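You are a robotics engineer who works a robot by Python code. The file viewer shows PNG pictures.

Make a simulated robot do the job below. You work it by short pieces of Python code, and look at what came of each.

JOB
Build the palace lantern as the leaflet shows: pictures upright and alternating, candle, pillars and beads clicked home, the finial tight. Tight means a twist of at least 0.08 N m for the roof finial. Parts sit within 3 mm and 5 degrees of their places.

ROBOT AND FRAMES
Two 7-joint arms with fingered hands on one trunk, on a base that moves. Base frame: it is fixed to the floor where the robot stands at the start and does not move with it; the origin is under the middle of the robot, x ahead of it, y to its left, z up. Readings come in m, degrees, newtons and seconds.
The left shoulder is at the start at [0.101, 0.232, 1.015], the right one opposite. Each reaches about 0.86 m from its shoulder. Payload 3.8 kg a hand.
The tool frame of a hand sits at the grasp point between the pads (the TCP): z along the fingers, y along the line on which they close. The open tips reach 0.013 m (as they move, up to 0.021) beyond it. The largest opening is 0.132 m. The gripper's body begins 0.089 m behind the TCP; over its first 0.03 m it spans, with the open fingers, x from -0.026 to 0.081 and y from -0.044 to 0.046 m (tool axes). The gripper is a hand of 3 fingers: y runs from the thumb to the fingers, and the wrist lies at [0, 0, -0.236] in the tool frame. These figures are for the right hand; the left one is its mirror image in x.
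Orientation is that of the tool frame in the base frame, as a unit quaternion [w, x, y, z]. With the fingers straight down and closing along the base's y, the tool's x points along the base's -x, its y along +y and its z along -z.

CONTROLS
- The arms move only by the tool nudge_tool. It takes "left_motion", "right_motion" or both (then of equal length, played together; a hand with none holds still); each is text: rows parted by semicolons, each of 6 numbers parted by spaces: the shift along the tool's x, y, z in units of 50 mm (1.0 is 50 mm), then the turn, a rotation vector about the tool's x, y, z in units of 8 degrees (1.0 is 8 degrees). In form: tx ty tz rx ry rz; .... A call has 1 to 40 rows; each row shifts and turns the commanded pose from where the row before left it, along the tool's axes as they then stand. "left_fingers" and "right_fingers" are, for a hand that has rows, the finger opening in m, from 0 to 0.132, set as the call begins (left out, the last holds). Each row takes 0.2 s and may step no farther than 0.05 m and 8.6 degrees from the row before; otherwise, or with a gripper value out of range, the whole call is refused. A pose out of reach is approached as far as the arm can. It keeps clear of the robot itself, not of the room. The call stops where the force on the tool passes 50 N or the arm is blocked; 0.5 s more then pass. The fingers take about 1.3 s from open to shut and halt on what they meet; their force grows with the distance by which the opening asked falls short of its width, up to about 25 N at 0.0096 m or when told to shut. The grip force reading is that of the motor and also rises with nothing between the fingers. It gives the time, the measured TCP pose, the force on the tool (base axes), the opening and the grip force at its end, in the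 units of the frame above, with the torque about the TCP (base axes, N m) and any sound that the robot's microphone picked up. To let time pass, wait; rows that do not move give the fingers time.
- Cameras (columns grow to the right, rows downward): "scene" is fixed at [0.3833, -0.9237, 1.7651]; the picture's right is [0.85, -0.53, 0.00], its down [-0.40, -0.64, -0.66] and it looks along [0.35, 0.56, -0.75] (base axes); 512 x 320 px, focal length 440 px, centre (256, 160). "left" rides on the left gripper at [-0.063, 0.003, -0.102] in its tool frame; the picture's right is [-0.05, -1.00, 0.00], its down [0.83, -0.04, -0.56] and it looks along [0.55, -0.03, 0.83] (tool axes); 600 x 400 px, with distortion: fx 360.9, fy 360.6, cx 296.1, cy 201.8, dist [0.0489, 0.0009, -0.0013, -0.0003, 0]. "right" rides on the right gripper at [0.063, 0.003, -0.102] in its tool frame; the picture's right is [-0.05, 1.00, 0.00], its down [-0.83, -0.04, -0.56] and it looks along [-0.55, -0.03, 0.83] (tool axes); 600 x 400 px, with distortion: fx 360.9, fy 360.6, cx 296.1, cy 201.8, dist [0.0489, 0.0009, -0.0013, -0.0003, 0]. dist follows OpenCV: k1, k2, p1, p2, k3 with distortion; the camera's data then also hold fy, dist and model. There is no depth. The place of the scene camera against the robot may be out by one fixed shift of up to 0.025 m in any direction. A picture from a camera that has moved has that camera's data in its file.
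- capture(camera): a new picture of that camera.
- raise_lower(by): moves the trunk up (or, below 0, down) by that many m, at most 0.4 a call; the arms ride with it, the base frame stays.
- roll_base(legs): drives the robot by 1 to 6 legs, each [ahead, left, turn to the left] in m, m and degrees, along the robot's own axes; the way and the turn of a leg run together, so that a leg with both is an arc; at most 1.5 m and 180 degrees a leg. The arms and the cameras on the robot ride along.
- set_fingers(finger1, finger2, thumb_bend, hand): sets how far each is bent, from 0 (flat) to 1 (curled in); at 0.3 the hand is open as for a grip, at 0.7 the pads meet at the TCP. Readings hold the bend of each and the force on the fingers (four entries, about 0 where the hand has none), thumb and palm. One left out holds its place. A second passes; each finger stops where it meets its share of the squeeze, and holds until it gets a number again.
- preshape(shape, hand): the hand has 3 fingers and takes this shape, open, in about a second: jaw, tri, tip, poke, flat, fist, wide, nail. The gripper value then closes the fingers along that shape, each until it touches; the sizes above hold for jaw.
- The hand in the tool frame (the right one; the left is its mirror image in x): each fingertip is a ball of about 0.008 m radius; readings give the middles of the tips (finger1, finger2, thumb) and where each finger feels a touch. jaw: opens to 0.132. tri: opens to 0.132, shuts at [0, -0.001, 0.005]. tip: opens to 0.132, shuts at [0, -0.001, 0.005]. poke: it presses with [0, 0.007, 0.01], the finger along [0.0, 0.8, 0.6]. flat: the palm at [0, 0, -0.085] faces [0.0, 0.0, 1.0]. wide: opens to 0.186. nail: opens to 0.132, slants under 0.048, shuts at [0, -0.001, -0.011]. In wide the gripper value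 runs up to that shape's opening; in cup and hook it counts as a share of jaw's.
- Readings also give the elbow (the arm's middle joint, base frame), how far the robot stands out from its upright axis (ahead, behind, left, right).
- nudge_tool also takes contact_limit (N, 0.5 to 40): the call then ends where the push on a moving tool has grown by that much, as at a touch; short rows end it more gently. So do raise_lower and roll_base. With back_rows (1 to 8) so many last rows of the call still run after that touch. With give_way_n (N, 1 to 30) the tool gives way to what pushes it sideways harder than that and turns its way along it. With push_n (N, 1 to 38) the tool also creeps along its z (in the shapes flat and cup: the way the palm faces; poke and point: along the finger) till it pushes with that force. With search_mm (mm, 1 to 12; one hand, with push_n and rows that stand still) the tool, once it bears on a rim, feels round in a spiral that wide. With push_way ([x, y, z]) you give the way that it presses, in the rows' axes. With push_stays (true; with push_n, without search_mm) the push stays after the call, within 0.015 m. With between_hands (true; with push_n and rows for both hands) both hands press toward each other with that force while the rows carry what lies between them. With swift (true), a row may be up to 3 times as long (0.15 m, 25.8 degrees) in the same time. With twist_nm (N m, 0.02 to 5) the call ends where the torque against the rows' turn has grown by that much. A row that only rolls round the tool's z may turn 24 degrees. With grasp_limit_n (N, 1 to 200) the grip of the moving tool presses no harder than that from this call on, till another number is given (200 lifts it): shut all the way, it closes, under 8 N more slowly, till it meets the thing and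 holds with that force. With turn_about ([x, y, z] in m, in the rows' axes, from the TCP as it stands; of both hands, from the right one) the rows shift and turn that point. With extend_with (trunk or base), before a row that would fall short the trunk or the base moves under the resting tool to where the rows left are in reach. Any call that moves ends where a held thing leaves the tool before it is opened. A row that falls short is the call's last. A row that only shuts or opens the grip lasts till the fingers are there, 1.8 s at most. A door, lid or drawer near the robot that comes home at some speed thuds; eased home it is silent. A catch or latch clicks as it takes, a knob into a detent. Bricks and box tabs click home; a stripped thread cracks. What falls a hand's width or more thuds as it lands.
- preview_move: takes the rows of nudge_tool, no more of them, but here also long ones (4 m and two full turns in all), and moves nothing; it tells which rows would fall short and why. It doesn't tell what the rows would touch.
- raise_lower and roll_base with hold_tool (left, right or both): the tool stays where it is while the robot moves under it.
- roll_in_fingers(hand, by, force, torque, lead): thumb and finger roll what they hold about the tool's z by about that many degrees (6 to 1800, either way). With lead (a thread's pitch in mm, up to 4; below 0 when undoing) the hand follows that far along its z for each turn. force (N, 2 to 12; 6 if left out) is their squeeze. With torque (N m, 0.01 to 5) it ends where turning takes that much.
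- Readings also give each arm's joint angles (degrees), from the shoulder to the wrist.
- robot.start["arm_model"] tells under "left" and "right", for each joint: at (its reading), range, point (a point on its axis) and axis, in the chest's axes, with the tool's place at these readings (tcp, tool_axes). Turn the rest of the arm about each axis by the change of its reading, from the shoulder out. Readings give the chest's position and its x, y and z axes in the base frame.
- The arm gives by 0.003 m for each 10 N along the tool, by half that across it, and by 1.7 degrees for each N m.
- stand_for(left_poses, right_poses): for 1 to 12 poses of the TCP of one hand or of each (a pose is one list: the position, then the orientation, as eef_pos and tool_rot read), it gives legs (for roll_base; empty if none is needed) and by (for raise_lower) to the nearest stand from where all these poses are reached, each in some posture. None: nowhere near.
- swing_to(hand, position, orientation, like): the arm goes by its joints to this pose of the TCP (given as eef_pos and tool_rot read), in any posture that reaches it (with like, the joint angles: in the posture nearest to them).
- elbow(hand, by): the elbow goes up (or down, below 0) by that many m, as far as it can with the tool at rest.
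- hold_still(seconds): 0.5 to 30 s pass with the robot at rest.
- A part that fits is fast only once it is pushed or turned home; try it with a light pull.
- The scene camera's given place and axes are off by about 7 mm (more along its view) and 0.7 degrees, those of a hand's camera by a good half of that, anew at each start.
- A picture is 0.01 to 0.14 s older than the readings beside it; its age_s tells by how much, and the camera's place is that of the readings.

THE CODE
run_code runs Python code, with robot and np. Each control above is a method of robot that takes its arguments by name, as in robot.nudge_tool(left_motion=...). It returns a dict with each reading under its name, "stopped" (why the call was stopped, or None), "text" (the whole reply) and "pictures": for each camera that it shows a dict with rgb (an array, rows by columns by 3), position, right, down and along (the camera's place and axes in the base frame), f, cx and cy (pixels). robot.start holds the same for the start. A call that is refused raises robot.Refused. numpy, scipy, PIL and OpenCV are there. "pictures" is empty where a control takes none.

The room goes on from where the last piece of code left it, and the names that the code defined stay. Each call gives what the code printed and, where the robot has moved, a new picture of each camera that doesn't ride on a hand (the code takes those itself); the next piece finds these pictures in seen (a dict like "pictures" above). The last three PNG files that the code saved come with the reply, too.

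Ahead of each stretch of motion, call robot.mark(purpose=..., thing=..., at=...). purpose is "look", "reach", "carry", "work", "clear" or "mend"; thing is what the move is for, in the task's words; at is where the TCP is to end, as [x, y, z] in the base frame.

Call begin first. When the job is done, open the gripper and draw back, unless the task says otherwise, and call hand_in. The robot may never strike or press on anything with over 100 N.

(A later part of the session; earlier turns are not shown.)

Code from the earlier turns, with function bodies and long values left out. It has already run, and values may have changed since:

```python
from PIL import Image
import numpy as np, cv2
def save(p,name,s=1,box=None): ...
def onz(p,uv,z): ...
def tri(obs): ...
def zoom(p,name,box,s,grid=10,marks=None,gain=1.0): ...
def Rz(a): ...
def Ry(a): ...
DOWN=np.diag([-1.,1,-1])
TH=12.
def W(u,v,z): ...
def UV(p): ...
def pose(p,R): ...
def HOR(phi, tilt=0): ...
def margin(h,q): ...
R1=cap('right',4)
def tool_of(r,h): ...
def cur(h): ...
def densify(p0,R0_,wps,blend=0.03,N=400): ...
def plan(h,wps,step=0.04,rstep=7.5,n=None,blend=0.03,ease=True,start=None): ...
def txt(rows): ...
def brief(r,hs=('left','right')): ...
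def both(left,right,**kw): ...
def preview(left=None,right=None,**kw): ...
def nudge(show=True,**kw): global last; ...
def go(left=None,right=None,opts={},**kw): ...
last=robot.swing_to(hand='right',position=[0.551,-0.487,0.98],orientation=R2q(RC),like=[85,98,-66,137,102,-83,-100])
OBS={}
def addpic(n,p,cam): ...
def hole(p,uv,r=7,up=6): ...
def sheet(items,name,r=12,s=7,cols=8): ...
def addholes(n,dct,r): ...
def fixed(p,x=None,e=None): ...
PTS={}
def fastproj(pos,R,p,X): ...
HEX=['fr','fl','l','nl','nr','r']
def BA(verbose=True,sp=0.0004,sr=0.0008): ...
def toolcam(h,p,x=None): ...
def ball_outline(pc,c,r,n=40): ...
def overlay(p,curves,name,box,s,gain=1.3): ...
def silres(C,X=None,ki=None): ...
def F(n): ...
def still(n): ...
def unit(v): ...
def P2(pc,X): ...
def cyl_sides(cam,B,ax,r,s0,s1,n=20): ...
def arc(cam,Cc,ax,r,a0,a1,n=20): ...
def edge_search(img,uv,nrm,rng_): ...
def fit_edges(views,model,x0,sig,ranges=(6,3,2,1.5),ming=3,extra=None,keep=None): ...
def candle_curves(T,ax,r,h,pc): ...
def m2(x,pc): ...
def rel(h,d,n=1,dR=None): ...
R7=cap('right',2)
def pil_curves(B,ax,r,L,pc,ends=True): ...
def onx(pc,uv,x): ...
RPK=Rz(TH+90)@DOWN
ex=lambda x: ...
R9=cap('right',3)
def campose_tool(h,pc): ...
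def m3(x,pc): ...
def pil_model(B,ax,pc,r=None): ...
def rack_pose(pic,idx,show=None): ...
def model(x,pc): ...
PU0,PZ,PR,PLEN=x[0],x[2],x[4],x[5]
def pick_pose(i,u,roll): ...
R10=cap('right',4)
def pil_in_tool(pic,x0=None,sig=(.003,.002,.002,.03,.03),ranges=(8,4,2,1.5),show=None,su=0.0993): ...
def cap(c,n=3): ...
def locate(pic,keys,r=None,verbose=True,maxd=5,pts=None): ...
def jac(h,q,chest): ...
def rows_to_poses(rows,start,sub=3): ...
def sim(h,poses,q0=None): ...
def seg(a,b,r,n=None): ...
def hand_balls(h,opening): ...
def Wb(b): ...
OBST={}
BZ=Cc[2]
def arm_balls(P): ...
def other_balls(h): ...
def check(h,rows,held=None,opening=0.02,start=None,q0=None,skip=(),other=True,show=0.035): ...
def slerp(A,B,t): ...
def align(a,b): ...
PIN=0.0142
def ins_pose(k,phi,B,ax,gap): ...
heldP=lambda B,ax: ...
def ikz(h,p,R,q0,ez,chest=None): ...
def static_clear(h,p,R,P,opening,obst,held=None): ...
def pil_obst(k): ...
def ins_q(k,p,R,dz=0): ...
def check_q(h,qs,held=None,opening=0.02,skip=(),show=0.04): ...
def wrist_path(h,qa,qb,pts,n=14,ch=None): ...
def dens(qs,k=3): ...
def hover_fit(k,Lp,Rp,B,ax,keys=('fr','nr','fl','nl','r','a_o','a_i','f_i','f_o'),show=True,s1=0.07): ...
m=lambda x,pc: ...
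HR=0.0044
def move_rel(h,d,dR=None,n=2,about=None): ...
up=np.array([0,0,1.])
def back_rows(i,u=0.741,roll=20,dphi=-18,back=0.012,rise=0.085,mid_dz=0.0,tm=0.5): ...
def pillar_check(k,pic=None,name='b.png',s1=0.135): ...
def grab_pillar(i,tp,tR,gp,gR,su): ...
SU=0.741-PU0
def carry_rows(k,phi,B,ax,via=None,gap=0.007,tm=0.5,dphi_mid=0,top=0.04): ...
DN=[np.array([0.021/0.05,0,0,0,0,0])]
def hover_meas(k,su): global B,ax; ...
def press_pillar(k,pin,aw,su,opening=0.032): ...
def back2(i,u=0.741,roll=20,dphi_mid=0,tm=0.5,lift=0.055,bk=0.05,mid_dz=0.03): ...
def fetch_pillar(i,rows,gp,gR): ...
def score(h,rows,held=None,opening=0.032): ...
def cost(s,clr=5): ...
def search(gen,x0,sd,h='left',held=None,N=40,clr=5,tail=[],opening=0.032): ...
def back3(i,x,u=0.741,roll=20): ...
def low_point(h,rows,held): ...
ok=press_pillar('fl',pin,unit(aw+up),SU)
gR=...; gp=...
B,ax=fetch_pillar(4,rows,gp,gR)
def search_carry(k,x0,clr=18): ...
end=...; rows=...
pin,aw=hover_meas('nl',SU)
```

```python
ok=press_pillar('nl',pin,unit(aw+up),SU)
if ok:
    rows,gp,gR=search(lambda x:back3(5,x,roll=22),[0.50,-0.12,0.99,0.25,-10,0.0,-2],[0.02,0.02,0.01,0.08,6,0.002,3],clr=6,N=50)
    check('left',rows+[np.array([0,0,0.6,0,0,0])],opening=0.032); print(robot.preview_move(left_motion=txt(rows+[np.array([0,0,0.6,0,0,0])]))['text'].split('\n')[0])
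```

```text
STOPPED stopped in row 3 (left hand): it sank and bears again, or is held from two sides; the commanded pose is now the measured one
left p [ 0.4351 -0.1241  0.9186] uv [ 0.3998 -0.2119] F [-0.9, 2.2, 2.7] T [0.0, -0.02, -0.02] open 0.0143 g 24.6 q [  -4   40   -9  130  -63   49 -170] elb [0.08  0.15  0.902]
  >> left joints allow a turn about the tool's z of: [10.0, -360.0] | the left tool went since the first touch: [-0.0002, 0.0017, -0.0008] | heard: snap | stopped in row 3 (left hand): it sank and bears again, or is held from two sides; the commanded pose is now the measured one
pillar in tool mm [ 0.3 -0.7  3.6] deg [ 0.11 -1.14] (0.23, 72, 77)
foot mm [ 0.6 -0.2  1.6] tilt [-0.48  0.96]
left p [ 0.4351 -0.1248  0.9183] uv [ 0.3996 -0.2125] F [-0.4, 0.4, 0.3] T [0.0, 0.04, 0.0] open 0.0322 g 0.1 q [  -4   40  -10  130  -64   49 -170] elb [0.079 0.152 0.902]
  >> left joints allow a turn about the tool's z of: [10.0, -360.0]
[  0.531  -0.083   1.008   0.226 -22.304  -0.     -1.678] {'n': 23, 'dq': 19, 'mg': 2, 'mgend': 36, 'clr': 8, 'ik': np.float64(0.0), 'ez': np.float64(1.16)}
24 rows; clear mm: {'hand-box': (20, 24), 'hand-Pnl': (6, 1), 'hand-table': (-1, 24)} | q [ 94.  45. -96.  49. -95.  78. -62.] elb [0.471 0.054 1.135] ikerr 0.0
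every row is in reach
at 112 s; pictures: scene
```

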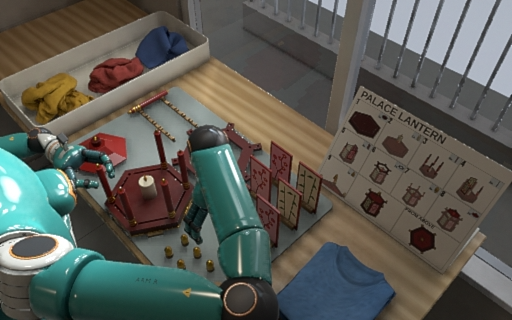

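```python
rows,gp,gR=back3(5,[0.531,-0.083,1.008,0.226,-22.3,0,-1.7],roll=20); s=score('left',rows); print(s)
pv=robot.preview_move(left_motion=txt(rows+[np.array([0,0,0.6,0,0,0])]))['text'].split('\n')[0]; print(pv); assert pv.startswith('every') and s['clr']>=5
B,ax=fetch_pillar(5,rows,gp,gR)
pillar_check('nl',s1=0.06)
if B is not None: rows,end=search_carry('l',[0.58,-0.08,0.99,0.72,-10,-55])
```

```text
{'n': 23, 'dq': 19, 'mg': 2, 'mgend': 37, 'clr': 7, 'ik': np.float64(0.0), 'ez': np.float64(1.16)}
every row is in reach
left p [0.7132 0.2059 0.8416] uv [0.7404 0.0531] F [0.3, 0.3, -0.6] T [-0.03, -0.01, 0.0] open 0.0322 g 0.0 q [  82   44  -60   53 -120   94  -66] elb [0.459 0.069 1.095]
  >> left joints allow a turn about the tool's z of: [110.0, -250.0]
[-0.6 -1.7  0.6  0.6 -0.9  0.8] (0.29, 81, 92) to go [ 0.6  1.9 29.5]
left p [0.7116 0.2171 0.8135] uv [0.7412 0.0644] F [-0.1, 0.6, -0.1] T [0.01, 0.0, 0.02] open 0.0226 g 0.1 q [  80   43  -61   50 -121   90  -67] elb [0.454 0.066 1.08 ]
  >> left joints allow a turn about the tool's z of: [100.0, -250.0]
[0.1, 0.0, 0.1, 0.0, 0.9, 0.0]
pillar in tool mm [-0.1 -0.6  2.9] deg [ 0.1  -0.64] (0.29, 76, 78)
left p [0.7113 0.2173 0.8131] uv [0.7409 0.0647] F [-0.2, 0.7, -0.3] T [0.03, -0.02, 0.02] open 0.0146 g 17.4 q [  80   43  -61   50 -121   90  -67] elb [0.457 0.068 1.084]
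  >> left joints allow a turn about the tool's z of: [100.0, -250.0]
[8.9, 9.4, 0.0, 0.0, 17.8, 0.0]
pillar in tool mm [-0.2  0.3  2.2] deg [ 0.81 -0.76] (0.27, 73, 78)
pillar nl [-0.1  0.   0.4] [-0.34  0.54] (0.34, 89, 92)
[  0.563  -0.104   0.991   0.767  -1.015 -56.816] {'n': 19, 'dq': 14, 'mg': 6, 'mgend': 11, 'clr': 18, 'ik': np.float64(0.0), 'ez': np.float64(1.01)}
19 rows; clear mm: {'hand-box': (18, 1), 'hand-table': (6, 1), 'held-table': (14, 1), 'held-base': (-13, 19)} | q [   8.   69.  -33.  129. -153.  -14.  -72.] elb [0.166 0.241 1.015] ikerr 0.0
[9, 38, 39, 41, 42, 43, 45, 47, 50, 53, 57, 62, 67, 60, 51, 43, 23, 10]
every row is in reach
at 119 s; pictures: scene, a.png, b.png
```

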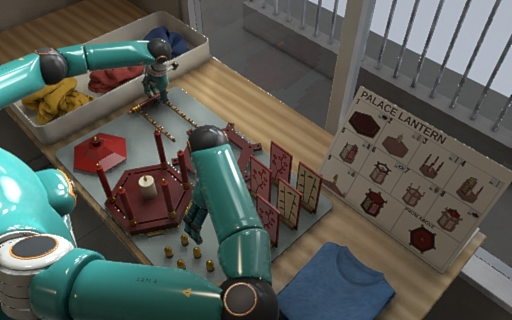

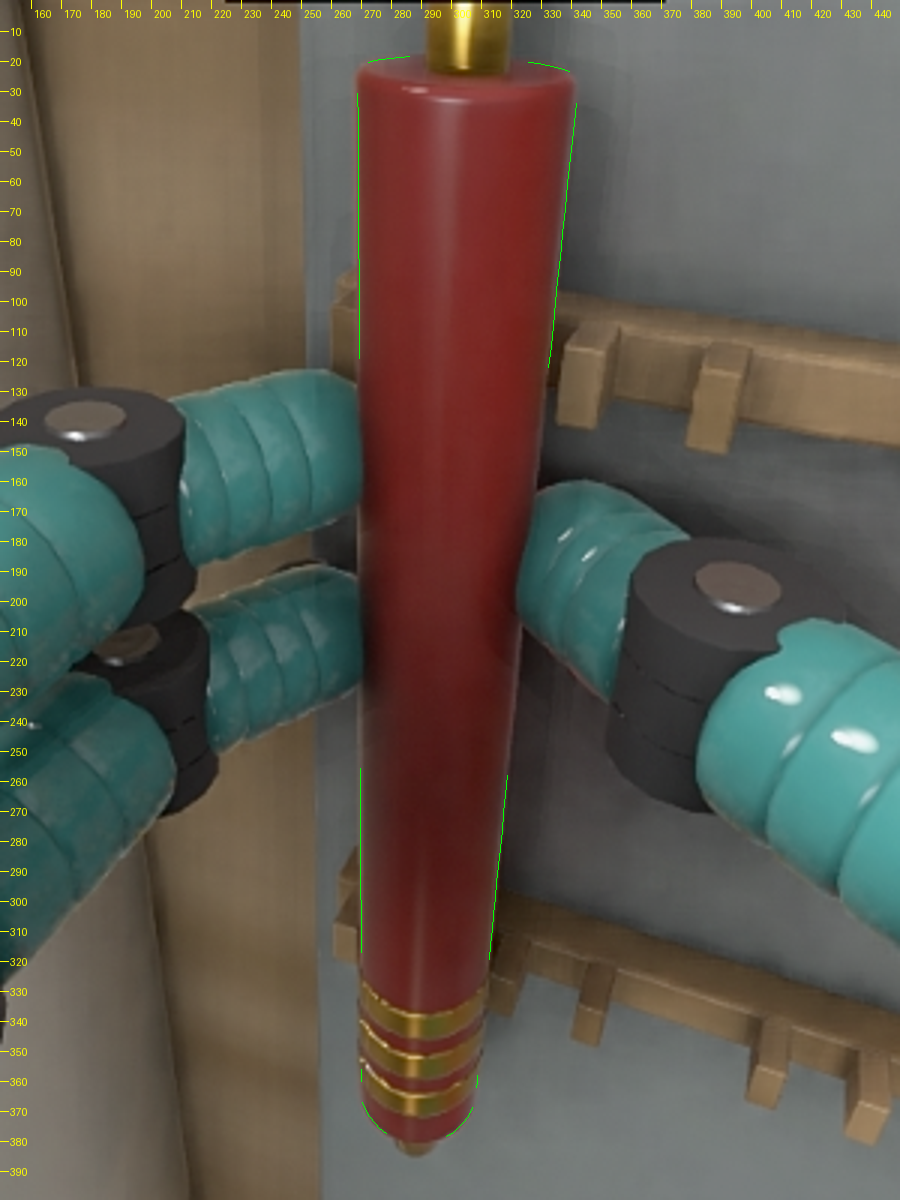

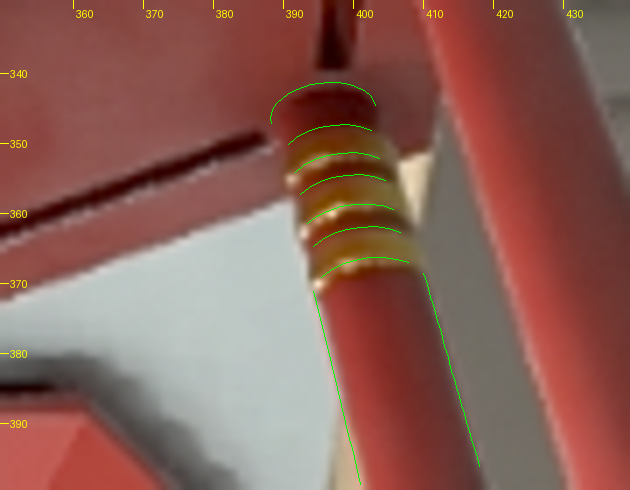

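```python
robot.mark(purpose='carry',thing='pillar',at=(end[0]-[0,0,0.021]).tolist())
nudge(left_motion=txt(rows)); print(last['left_finger forces'])
k='l'; Lp=cap('left',4); L20=Lp; B,ax=pil_in_tool(Lp,su=SU)
mp,mR=cur('left'); cp,cR=campose_tool('left',fixed(Lp)); tp0=(mp+cp)/2; tR=slerp(mR,cR,0.7); tc=toolcam('left',Lp)
def model(x,pc):
    t=np.linspace(0,2*np.pi,30); c=PTS[k]+HR*np.c_[np.cos(t),np.sin(t),0*t]; return [(c-tp0-x)@tR]
x,sd,q=fit_edges([tc],model,np.zeros(3),[.0006]*3,ranges=(3,2,1.5),ming=1.5)
pin=tp0+x+tR@(B-ax*PIN); aw=tR@ax; print(x*1000,q,(pin-PTS[k])*1000,np.degrees(aw[:2]))
overlay(Lp,[(P2(tc,c),(0,255,0)) for c in model(x,tc)]+[(P2(tc,B-ax*PIN),(255,255,0))],'a.png',(250,330,320,400),7,gain=1.6); save(Lp,'b.png',2)
```

```text
left p [ 0.51   -0.0602  0.9382] uv [ 0.4863 -0.1649] F [0.3, -0.1, -0.5] T [-0.02, 0.04, 0.0] open 0.015 g 17.5 q [   9   73  -32  132 -140  -14  -81] elb [0.171 0.25  1.033]
  >> left joints allow a turn about the tool's z of: [110.0, -280.0]
[7.4, 8.5, 0.0, 0.0, 15.8, 0.0]
pillar in tool mm [-0.4  0.4  1.6] deg [ 0.92 -0.28] (0.21, 75, 78)
[-0.0993 -0.2036 -0.2682] (0.66, 16, 27) [-1.4301  2.0671  5.4867] [ 0.5369 -0.2028]
at 123 s; pictures: scene, a.png, b.png
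```

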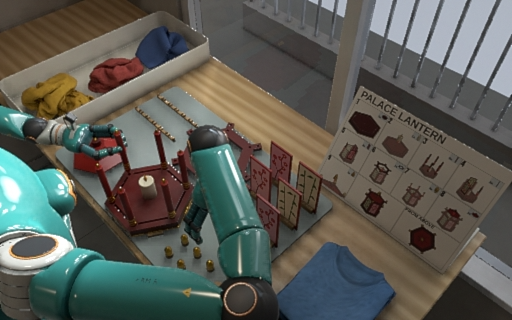

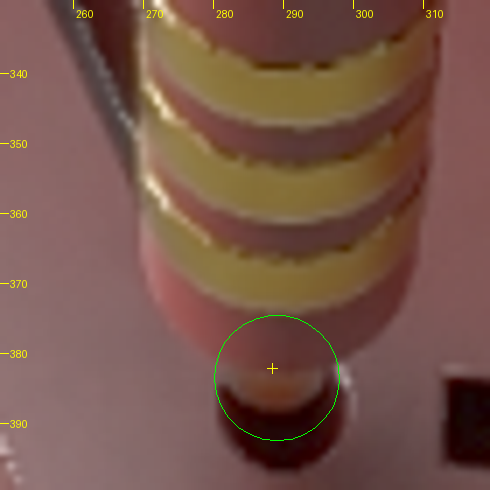

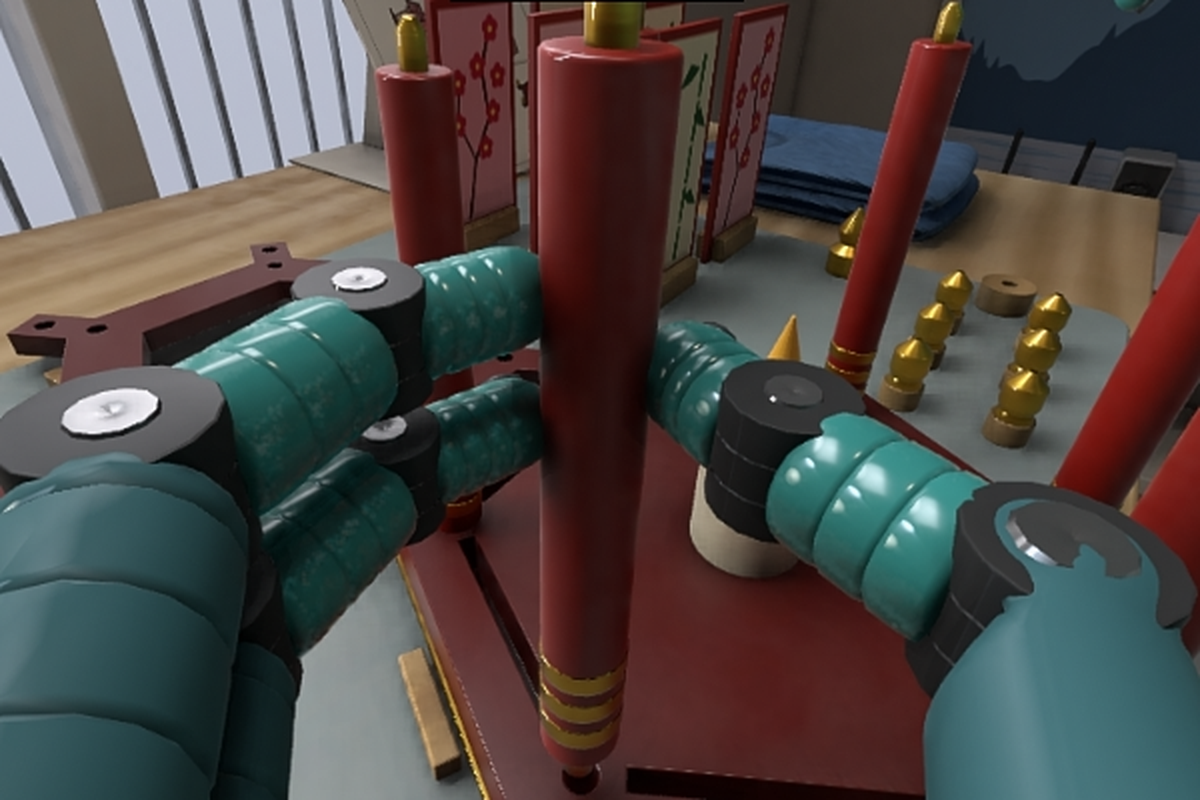

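```python
addpic('L20',L20,'left'); OBS['L20'].update(l=(289.7,387.7)); addholes('L20',{'d_o':(21.5,162.3),'d_i':(48.3,164),'c_o':(134.5,124.5),'c_i':(137.3,132.5)},8)
BA(1)
B,ax=pil_in_tool(L20,su=SU); tp,tR=campose_tool('left',F('L20')); pin=tp+tR@(B-ax*PIN); aw=tR@ax; print((pin-PTS['l'])*1000,np.degrees(aw[:2]),(tp-cur('left')[0])*1000)
pc=F('L20'); cv=[]
for k in ('fl','r'):
    cv+=[(P2(pc,c),(0,255,0)) for c in [arc(pc['position'],PTS[k]+up*PLEN,up,PR,0,360,30)]+cyl_sides(pc['position'],PTS[k],up,PR,0.1,PLEN)]
im=Image.new('RGB',(1400,700)); im.paste(overlay(L20,cv,'a.png',(175,0,245,70),10),(0,0)); im.paste(overlay(L20,cv,'a.png',(430,0,500,70),10),(700,0)); im.save('a.png')
assert np.linalg.norm((pin-PTS['l'])[:2])<0.003
ok=press_pillar('l',pin,unit(aw+up),SU)
```

```text
scene [ 7.2 -9.  -7.2] [ 0.07  0.25 -0.05] sd [4.1 4.7 2.8] [0.21 0.19 0.14]
left [-2.  -0.8  7.5] [ 0.07 -0.04 -0.02] sd [0.3 0.3 0.4] [0.07 0.07 0.06]
right [-0.3 -1.9 -8.6] [-0.44  0.21  0.33] sd [0.3 0.3 0.4] [0.05 0.06 0.05]
{'S0': (0.13, 0.4, [0.0, -0.0, -0.0]), 'R0': (0.19, 0.7, [0.0, -0.6, -0.1]), 'R1': (0.13, 0.2, [-0.6, 0.1, 0.4]), 'R3': (0.24, 1.2, [0.4, 0.1, -0.3]), 'L2': (0.23, 0.7, [0.1, 0.1, -0.6]), 'R4': (0.17, 0.4, [0.2, 0.0, -0.1]), 'L3': (0.05, 0.2, [-0.1, 0.0, 0.1]), 'R6': (0.16, 0.3, [0.7, -0.4, -0.3]), 'R8': (0.12, 0.4, [-1.2, -0.2, 0.7]), 'L10': (0.32, 0.7, [-0.3, 0.2, 0.5]), 'R10': (0.12, 0.3, [0.1, 0.4, 0.3]), 'L20': (0.1, 0.2, [-0.2, -1.2, -0.0])}
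pillar in tool mm [-0.4  0.5  1.7] deg [ 0.9  -0.32] (0.21, 75, 78)
[0.0439 1.0819 6.0848] [ 0.4315 -0.2657] [ 0.8782 -1.6725 -1.5075]
STOPPED stopped in row 3 (left hand): it sank and bears again, or is held from two sides; the commanded pose is now the measured one
left p [ 0.5085 -0.0609  0.9174] uv [ 0.4847 -0.1653] F [-0.2, 0.2, 1.3] T [-0.04, -0.03, 0.01] open 0.0152 g 24.7 q [  10   71  -37  129 -143  -17  -82] elb [0.173 0.243 1.023]
  >> left joints allow a turn about the tool's z of: [110.0, -280.0] | the left tool went since the first touch: [-0.0008, 0.0005, -0.0008] | heard: snap | stopped in row 3 (left hand): it sank and bears again, or is held from two sides; the commanded pose is now the measured one
pillar in tool mm [-1.1  0.4 -3.1] deg [ 0.67 -2.82] (0.32, 63, 77)
foot mm [-0.1 -0.3  1.9] tilt [-2.46  2.1 ]
left p [ 0.51   -0.0619  0.9167] uv [ 0.486  -0.1666] F [0.3, 0.5, -0.7] T [-0.01, 0.02, 0.01] open 0.0331 g 0.0 q [  10   71  -37  128 -143  -17  -82] elb [0.175 0.243 1.021]
  >> left joints allow a turn about the tool's z of: [110.0, -280.0]
at 128 s; pictures: scene, a.png
```

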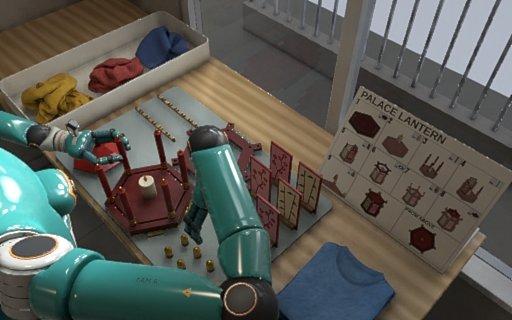

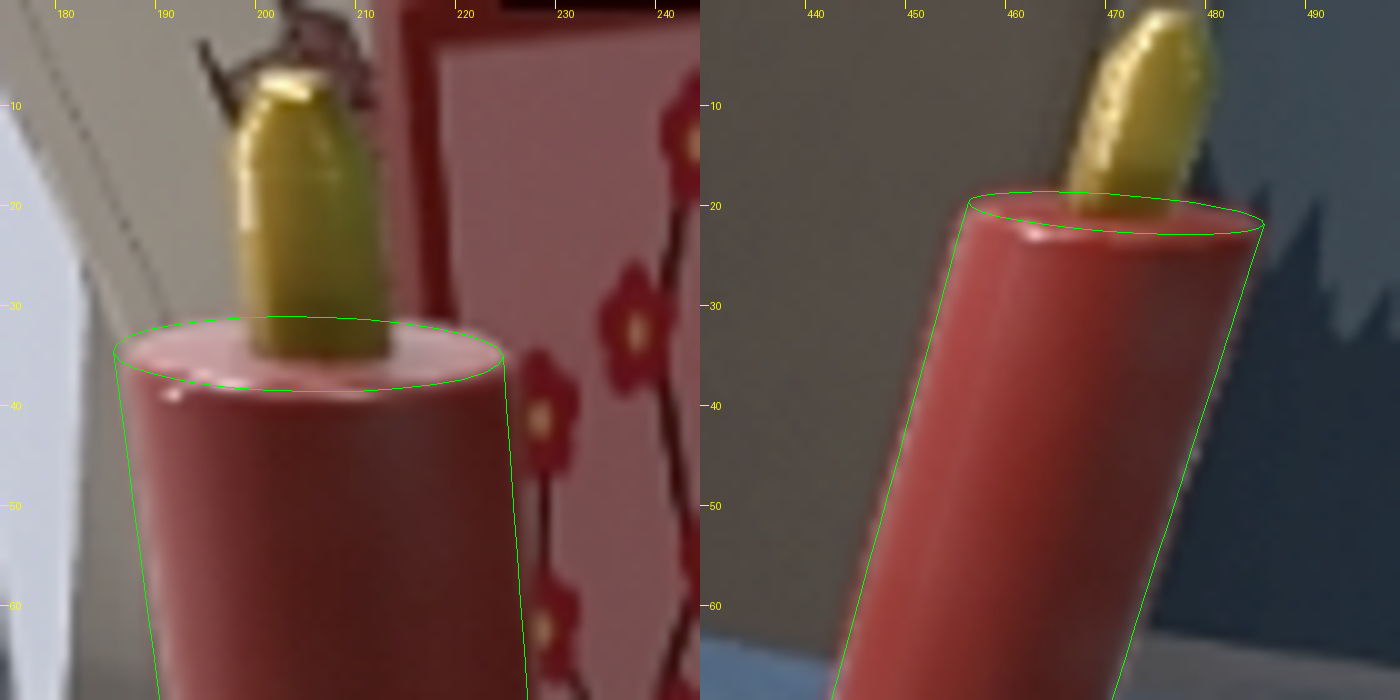

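```python
zoom(R1,'a.png',(340,145,500,345),6,gain=1.2)
zoom(R9,'b.png',(40,0,200,220),5,gain=1.5)
zoom(R10,'c.png',(0,0,200,270),4,gain=1.4)
```

```text
at 128 s; pictures: a.png, b.png, c.png
```

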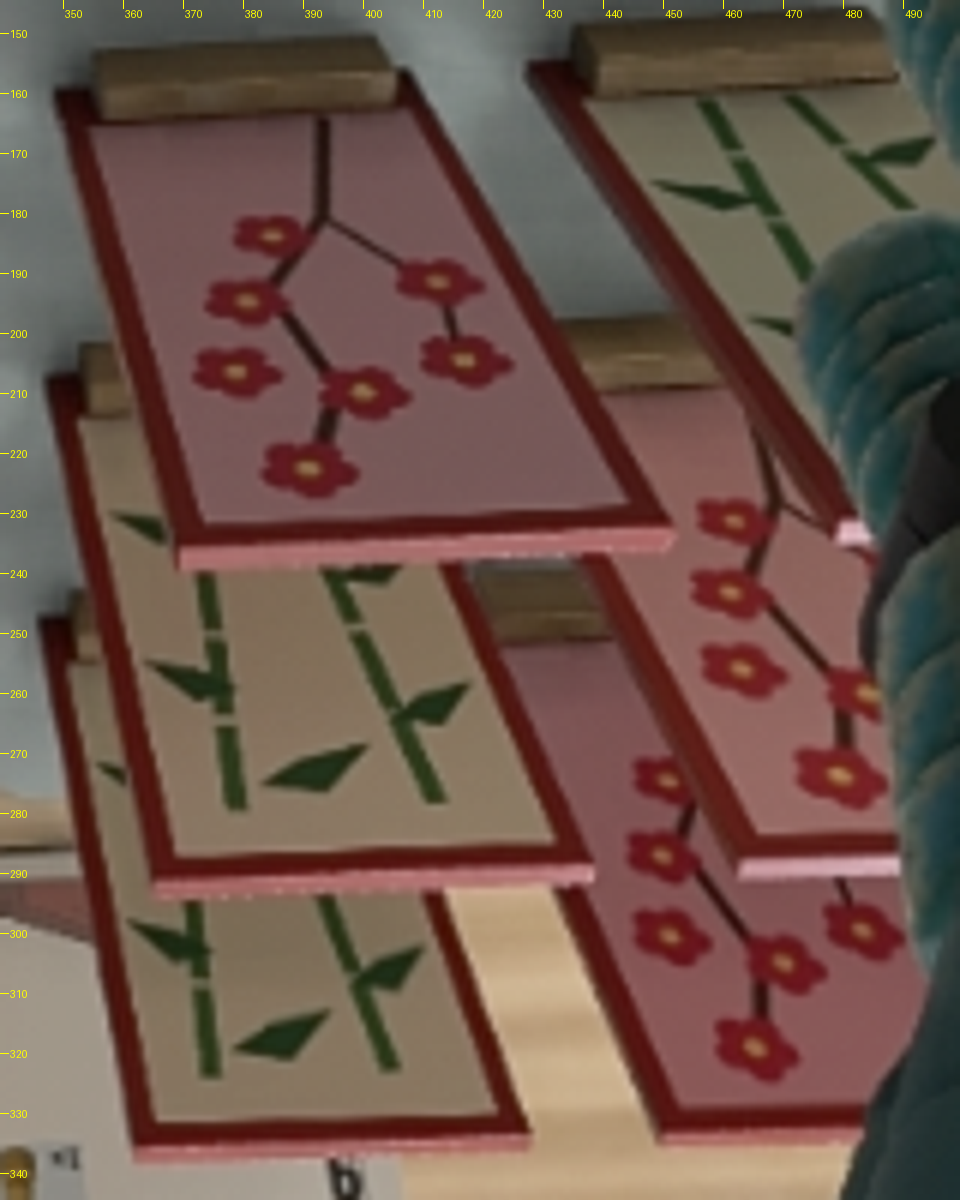

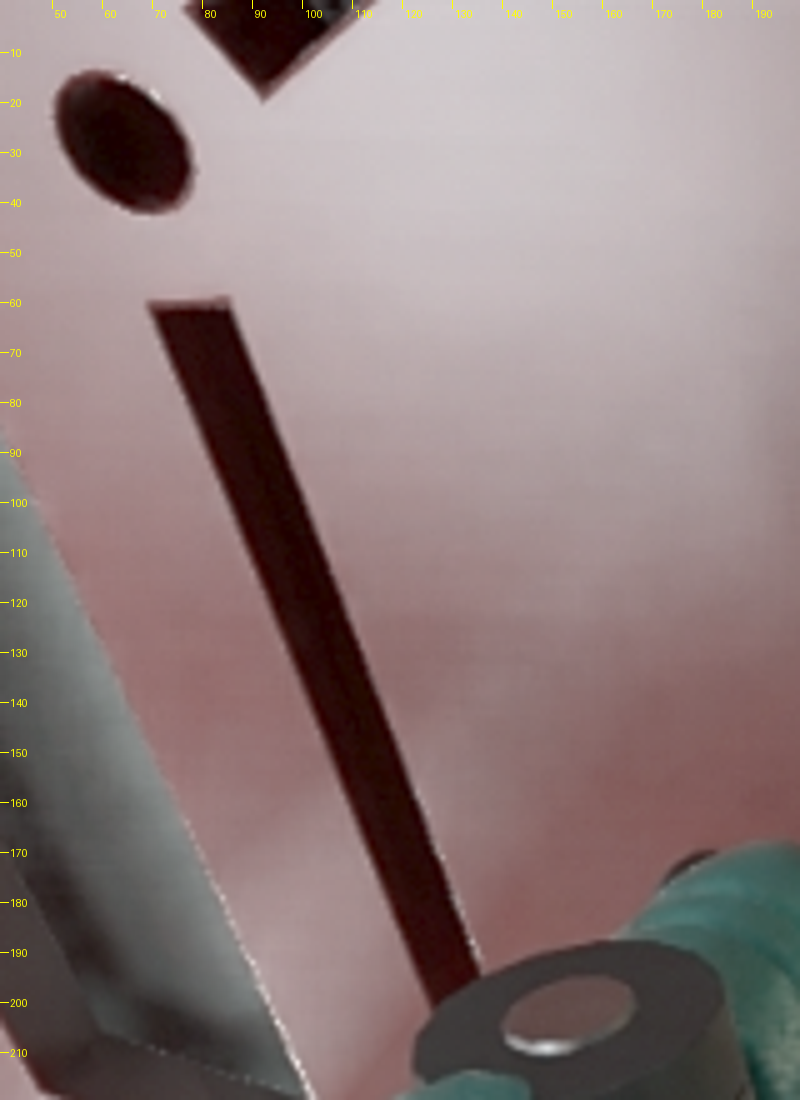

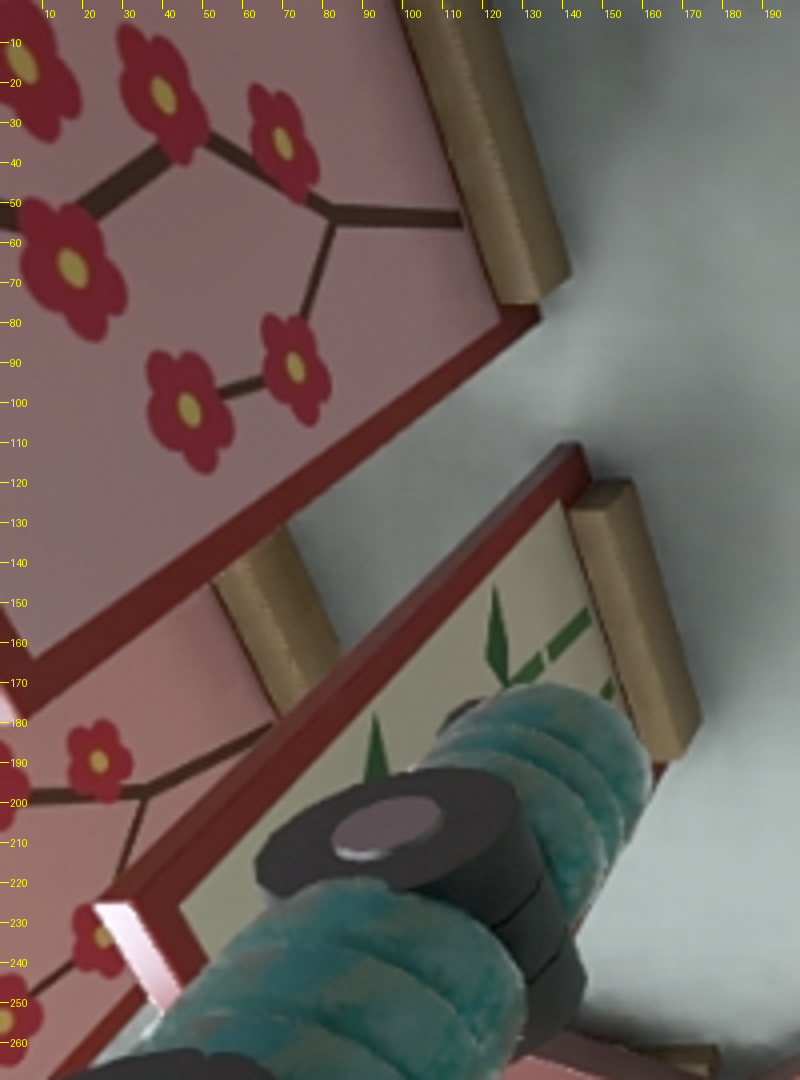

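```python
for nm,o in [('top near right',[('R1',(369.2,235.8)),('R0',(243.2,378.5)),('L10',(387.5,35.5))]),('top near left',[('R1',(451.2,232.2)),('R0',(299,369.5))]),('bot near right',[('R1',(348.7,159.5)),('R0',(254,287.5))]),('bot near left',[('R1',(408,156.2)),('R10',(134.7,79.3)),('R0',(297.7,279.5))]),('A top near right',[('R10',(31.5,225)),('R0',(318.5,366.7))]),('A top far right',[('R10',(23,225)),('R1',(480,235))]),('A bot near right',[('R10',(144.5,110)),('R0',(312.7,276))])]:
    X,e=tri([(F(n),uv) for n,uv in o]); print(nm,UV(X),e)
R9['cam']='right'; p9,_=locate(R9,['fr','l','f_i'])
for a in [(69,59.5),(85.7,59),(126.3,201),(136,194.5),(92.3,19.7)]: print(UV(onz(p9,a,BZ)-PTS['c']))
def slot_curves(k,ap,hl,hw):
    a=np.radians(TH+60*k); n=np.array([np.cos(a),np.sin(a),0]); t=np.array([-n[1],n[0],0]); c=PTS['c']+n*ap; s=np.linspace(-1,1,12)[:,None]
    return [c+n*hw+t*hl*s*0.95,c-n*hw+t*hl*s*0.95,c+t*hl+n*hw*s[3:9],c-t*hl+n*hw*s[3:9]]
m=lambda x,pc:sum([slot_curves(k,*x) for k in range(6)],[])
x,sd,q=fit_edges([F('L2'),F('R6'),F('R8'),F('R3'),F('L3')],m,[0.0866,0.039,0.003],[.001,.002,.001],ranges=(3,2,1.5),ming=6); print('slot',x,q)
SAP,SHL,SHW=x
print(np.degrees(np.angle(np.mean([(PTS[k]-PTS['c'])[0]+1j*(PTS[k]-PTS['c'])[1] for k in HEX]*np.exp(-1j*np.pi/3*np.arange(6)))))+30)
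```

```text
top near right [ 0.6301 -0.6105  0.9463] [0.5, 0.9, 0.5]
top near left [ 0.6307 -0.5355  0.9457] [0.3, 0.3]
bot near right [ 0.6309 -0.6107  0.7907] [0.4, 0.4]
bot near left [ 0.63   -0.5357  0.7926] [0.5, 0.4, 0.1]
A top near right [ 0.6309 -0.5102  0.946 ] [0.3, 0.3]
A top far right [ 0.6457 -0.5017  0.9345] [0.4, 0.4]
A bot near right [ 0.6307 -0.5107  0.7906] [0.0, 0.0]
locate {'fr': 0.0, 'l': 0.1, 'f_i': 0.0} [ 0.5 -0.2  0.3  0.2  0.3 -0. ]
[ 0.0895 -0.0392  0.0005]
[ 0.0832 -0.0391  0.0005]
[0.0892 0.0272 0.0005]
[0.0833 0.0236 0.0005]
[ 0.0754 -0.0524  0.0005]
slot [0.0867 0.0386 0.003 ] (0.2, 788, 840)
12.089017272390162
at 128 s; pictures: none, as the robot has not moved
```

```python
R7['cam']='right'; p7,_=locate(R7,['fr','nl','l'])
def slot_box(k,d,hw=0.003):
    a=np.radians(TH+60*k); n=np.array([np.cos(a),np.sin(a),0]); t=np.array([-n[1],n[0],0]); c=PTS['c']+n*0.0866-up*d
    return np.array([c+n*hw*s1+t*0.039*s2 for s1,s2 in [(1,1),(1,-1),(-1,-1),(-1,1),(1,1)]])
cols={0:(0,255,0),0.01:(255,255,0),0.014:(0,255,255),0.02:(255,0,255)}
im=Image.new('RGB',(1400,1000))
cv=[(P2(p7,slot_box(k,d)),c) for k in (3,5) for d,c in cols.items()]
im.paste(overlay(R7,cv,'a.png',(55,0,145,120),8,gain=2.0),(0,0)); im.paste(overlay(R7,cv,'a.png',(470,35,555,160),8,gain=2.0),(720,0)); im.save('a.png')
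im=Image.new('RGB',(1400,1000))
im.paste(overlay(R7,[],'b.png',(55,0,145,120),8,gain=2.0),(0,0)); im.paste(overlay(R7,[],'b.png',(470,35,555,160),8,gain=2.0),(720,0)); im.save('b.png')
print([UV(onz(F('R10'),a,0.946)) for a in [(23,225),(31.5,225)]],[UV(onz(F('R1'),a,0.946)) for a in [(369.2,235.8),(369.7,239.5),(365.3,291.3),(365.6,293.8),(438,288.5),(362,335.3),(428,333),(462.5,287.7),(449,333.3)]])
```

```text
locate {'fr': 0.1, 'nl': 0.1, 'l': 0.2} [-0.9 -0.8  0.5  0.5 -0.3 -1. ]
[array([ 0.6351, -0.5102,  0.946 ]), array([ 0.6312, -0.51  ,  0.946 ])] [array([ 0.6309, -0.6107,  0.946 ]), array([ 0.6355, -0.6099,  0.946 ]), array([ 0.7065, -0.6104,  0.946 ]), array([ 0.7104, -0.6099,  0.946 ]), array([ 0.7061, -0.5353,  0.946 ]), array([ 0.7806, -0.6106,  0.946 ]), array([ 0.7799, -0.5351,  0.946 ]), array([ 0.7061, -0.5105,  0.946 ]), array([ 0.7814, -0.5112,  0.946 ])]
at 128 s; pictures: a.png, b.png
```

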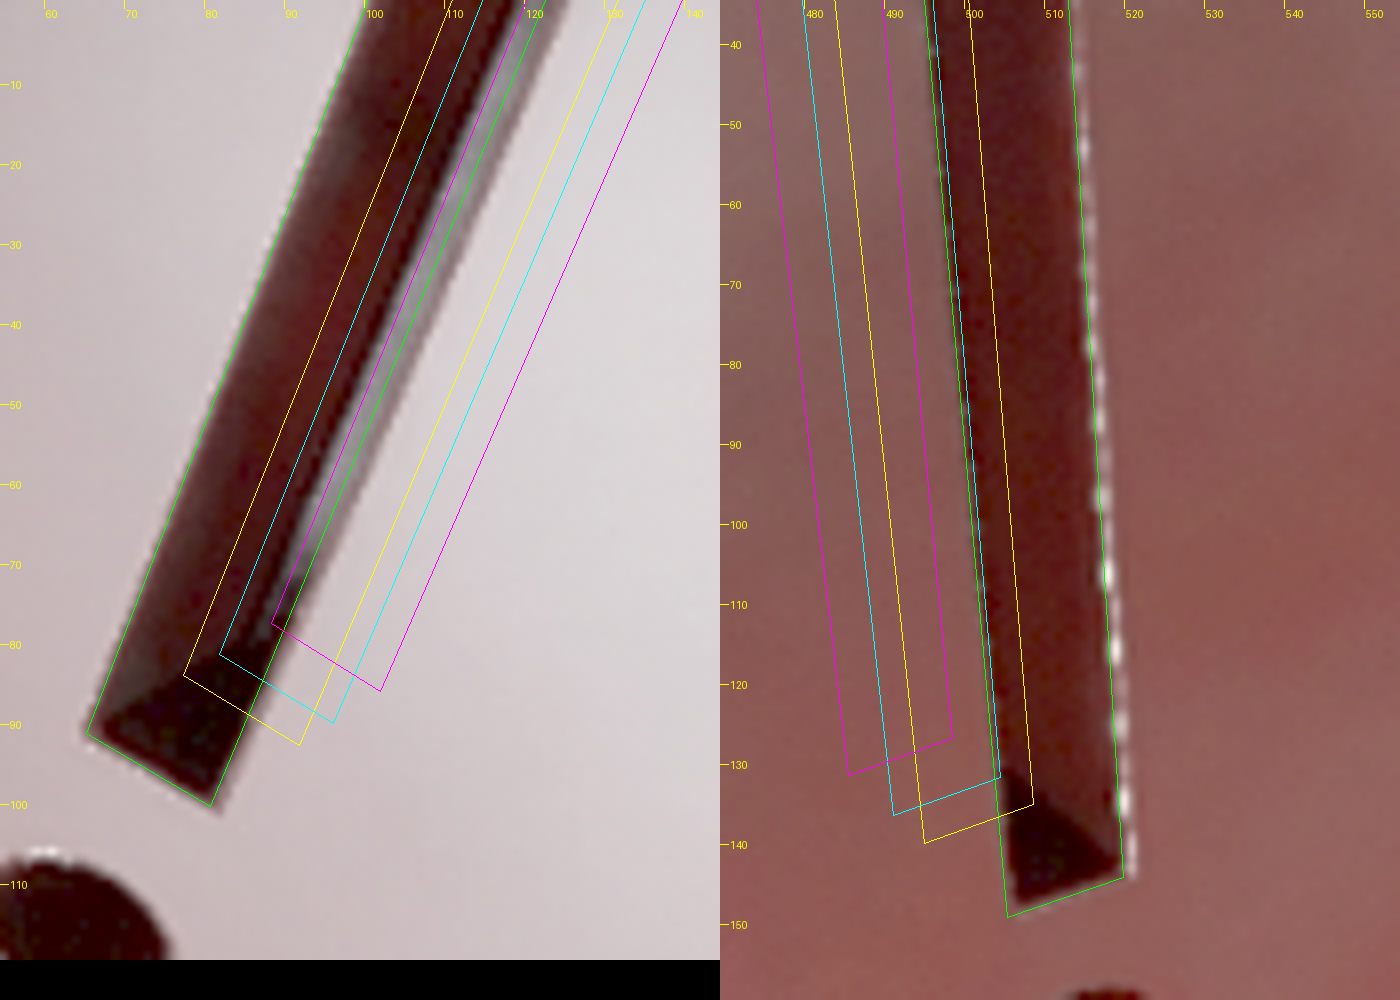

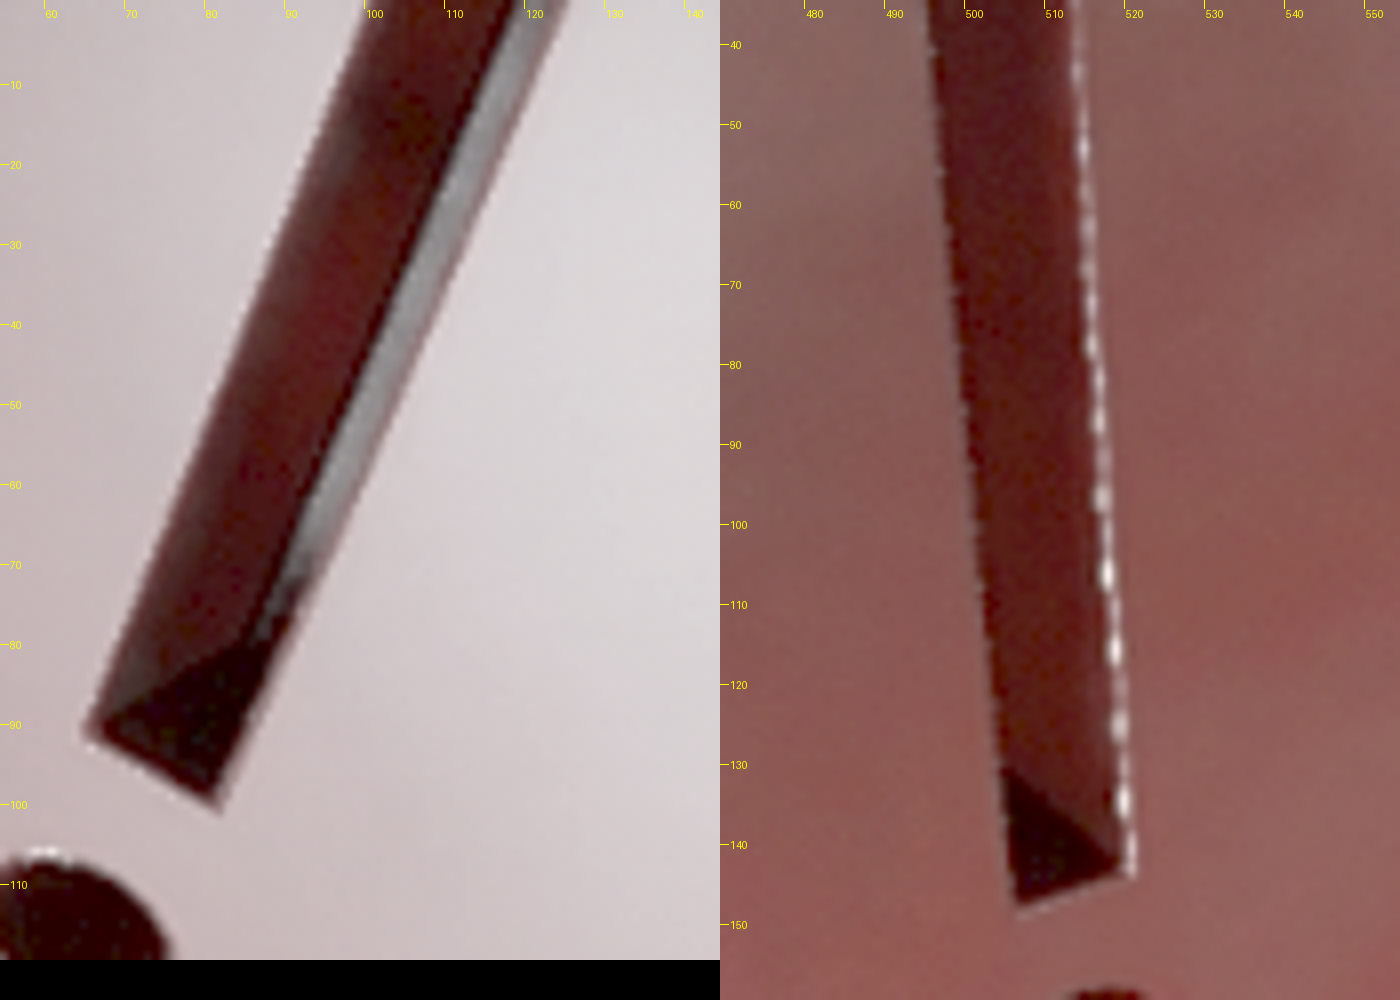

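```python
PAN={'00':(0.6330,-0.4728),'01':(0.6328,-0.5730),'10':(0.7082,-0.4728),'11':(0.7082,-0.5729),'20':(0.7830,-0.4733),'21':(0.7823,-0.5729)}
PT,PW,PH,PTOP=0.004,0.075,0.155,0.946
for k,(u,v) in PAN.items(): OBST['panel'+k]=Wb(np.concatenate([seg([u,v-0.0355,z],[u,v+0.0355,z],0.0025) for z in np.linspace(0.80,0.944,13)]))
GD=0.013
def panel_pick(k): return W(*PAN[k],PTOP-GD),RPK
p,R=cur('left'); LW=(W(0.455,-0.02,1.02),HOR(-78,5))
lw=[(p-R[:,2]*0.02+[0,0,0.012],R),(p-R[:,2]*0.04+[0,0,0.035],Rz(-4)@R),LW]
gp,gR=panel_pick('00'); rw=[(gp+[0,0,0.05]+W(-0.03,0,0),gR),(gp+[0,0,0.035],gR)]
ll=plan('left',lw,blend=0.015); rr=plan('right',rw,n=len(ll),blend=0.02)
check('left',ll,opening=0.033); check('right',rr,opening=0.1)
print(robot.preview_move(left_motion=txt(ll),right_motion=txt(rr))['text'].split('\n')[0])
```

```text
6 rows; clear mm: {'hand-Pl': (6, 1)} | q [  11.  112.  -36.  115. -154.  -65.  -48.] elb [0.197 0.25  1.251] ikerr 0.0
6 rows; clear mm: {'hand-panel00': (22, 3), 'hand-panel10': (15, 6)} | q [  92.   57.  -62.   93.   91.  -97. -124.] elb [ 0.445 -0.703  1.169] ikerr 0.0
every row is in reach
at 128 s; pictures: scene
```

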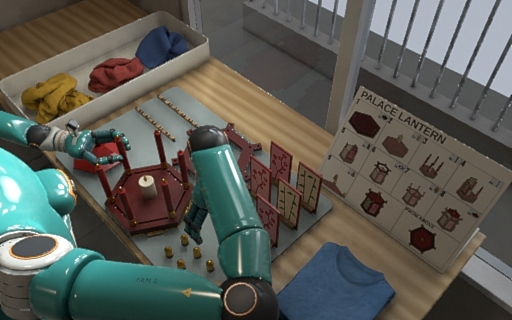

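```python
for tgt in [(0.47,-0.04,1.03,-66,12),(0.47,-0.04,1.02,-75,18),(0.48,-0.03,1.02,-85,22),(0.45,-0.05,1.02,-70,20)]:
    lw=[(p-R[:,2]*0.02+[0,0,0.012],R),(p-R[:,2]*0.035+W(0.004,0,0.035),Rz(-4)@R@Ry(3)),(W(*tgt[:3]),HOR(*tgt[3:]))]
    print(tgt,end=' '); check('left',plan('left',lw,blend=0.015,n=8),opening=0.033)
```

```text
(0.47, -0.04, 1.03, -66, 12) 8 rows; clear mm: {'hand-Pl': (5, 1)} | q [   4.  128.  -34.  127. -131.  -56.  -63.] elb [0.211 0.211 1.325] ikerr 0.0
(0.47, -0.04, 1.02, -75, 18) 8 rows; clear mm: {'hand-Pl': (5, 1)} | q [  12.  121.  -33.  122. -154.  -52.  -43.] elb [0.2   0.23  1.297] ikerr 0.0
(0.48, -0.03, 1.02, -85, 22) 8 rows; clear mm: {'hand-Pl': (6, 1)} | q [ -15.  121.   -2.  110. -164.  -61.  -34.] elb [0.227 0.226 1.291] ikerr 8.2
(0.45, -0.05, 1.02, -70, 20) 8 rows; clear mm: {'hand-Pl': (5, 1)} | q [   8.  132.  -36.  130. -137.  -51.  -59.] elb [0.208 0.196 1.347] ikerr 0.0
at 128 s; pictures: none, as the robot has not moved
```

```python
LW=(W(0.66,-0.01,1.0),Rz(TH+48)@Ry(16)@DOWN); print(Rz(-TH)@LW[1])
def gen(x):
    w0=p-R[:,2]*0.02+[0,0,0.012]; w1=p-R[:,2]*0.04+W(x[5],0,0.03)
    return plan('left',[(w0,R),(w1,Rz(x[6])@R@Ry(x[7])),(W(*x[:3]),Rz(x[4])@slerp(R,LW[1],x[3])),LW],blend=0.02),None
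ll,_=search(gen,[0.55,-0.09,0.99,0.35,-10,0.003,-3,3],[0.02,0.02,0.015,0.08,8,0.003,3,3],clr=6,N=70,opening=0.033)
check('left',ll,opening=0.033); print(robot.preview_move(left_motion=txt(ll))['text'].split('\n')[0])
print(np.array([s[0] for s in sim('left',rows_to_poses(ll,cur('left')))])[2::6].round(0))
```

```text
[[-0.6432 -0.7431 -0.1844]
 [-0.7144  0.6691 -0.2048]
 [ 0.2756  0.     -0.9613]]
[ 0.568 -0.06   0.979  0.238 -3.757  0.006 -1.222  3.876] {'n': 21, 'dq': 11, 'mg': 10, 'mgend': 10, 'clr': 6, 'ik': np.float64(0.0), 'ez': np.float64(1.17)}
21 rows; clear mm: {'hand-Pl': (6, 1)} | q [ 90.  62. -56.  68. -78. 105. -13.] elb [0.426 0.137 1.174] ikerr 0.0
every row is in reach
[[   7.   75.  -34.  131. -142.  -19.  -81.]
 [   3.   89.  -23.  133. -129.  -15.  -71.]
 [  11.   98.  -23.  130. -120.   -9.  -57.]
 [  26.  103.  -31.  131. -114.    2.  -43.]
 [  38.  102.  -34.  130. -101.   21.  -41.]
 [  48.   95.  -34.  126.  -94.   42.  -35.]
 [  59.   88.  -36.  118.  -90.   61.  -28.]
 [  69.   80.  -40.  108.  -87.   77.  -21.]
 [  77.   73.  -45.   95.  -83.   90.  -17.]
 [  85.   66.  -51.   79.  -80.  100.  -14.]
 [  90.   62.  -56.   68.  -78.  105.  -13.]]
at 128 s; pictures: scene
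```

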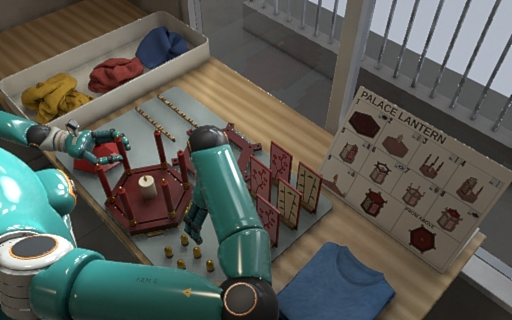

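```python
check('left',ll,opening=0.10)
rr=plan('right',rw,n=len(ll),blend=0.02)
robot.mark(purpose='reach',thing='bamboo picture',at=gp.tolist())
nudge(left_motion=txt(ll),right_motion=txt(rr),left_fingers=0.10,right_fingers=0.03)
Rp=cap('right',4); Lp=cap('left',4); L21=Lp; save(Rp,'a.png',2); save(Lp,'b.png',2)
```

```text
21 rows; clear mm: {'hand-Pnl': (19, 1), 'hand-Pl': (16, 4)} | q [ 90.  62. -56.  68. -78. 105. -13.] elb [0.426 0.137 1.174] ikerr 0.0
left p [0.6457 0.1273 1.0002] uv [ 0.6581 -0.0097] F [0.3, 1.1, 0.4] T [-0.01, 0.04, -0.04] open 0.0988 g 0.0 q [ 89  62 -54  68 -78 106 -13] elb [0.424 0.136 1.172]
right p [ 0.7173 -0.3282  0.9675] uv [ 0.6334 -0.4702] F [-0.5, 0.3, -0.1] T [0.01, 0.01, 0.0] open 0.0298 g 0.2 q [  91   56  -60   94   90  -98 -124] elb [ 0.445 -0.699  1.164]
  >> left joints allow a turn about the tool's z of: [160.0, -190.0] | right joints allow a turn about the tool's z of: [290.0, -40.0]
at 133 s; pictures: scene, a.png, b.png
```

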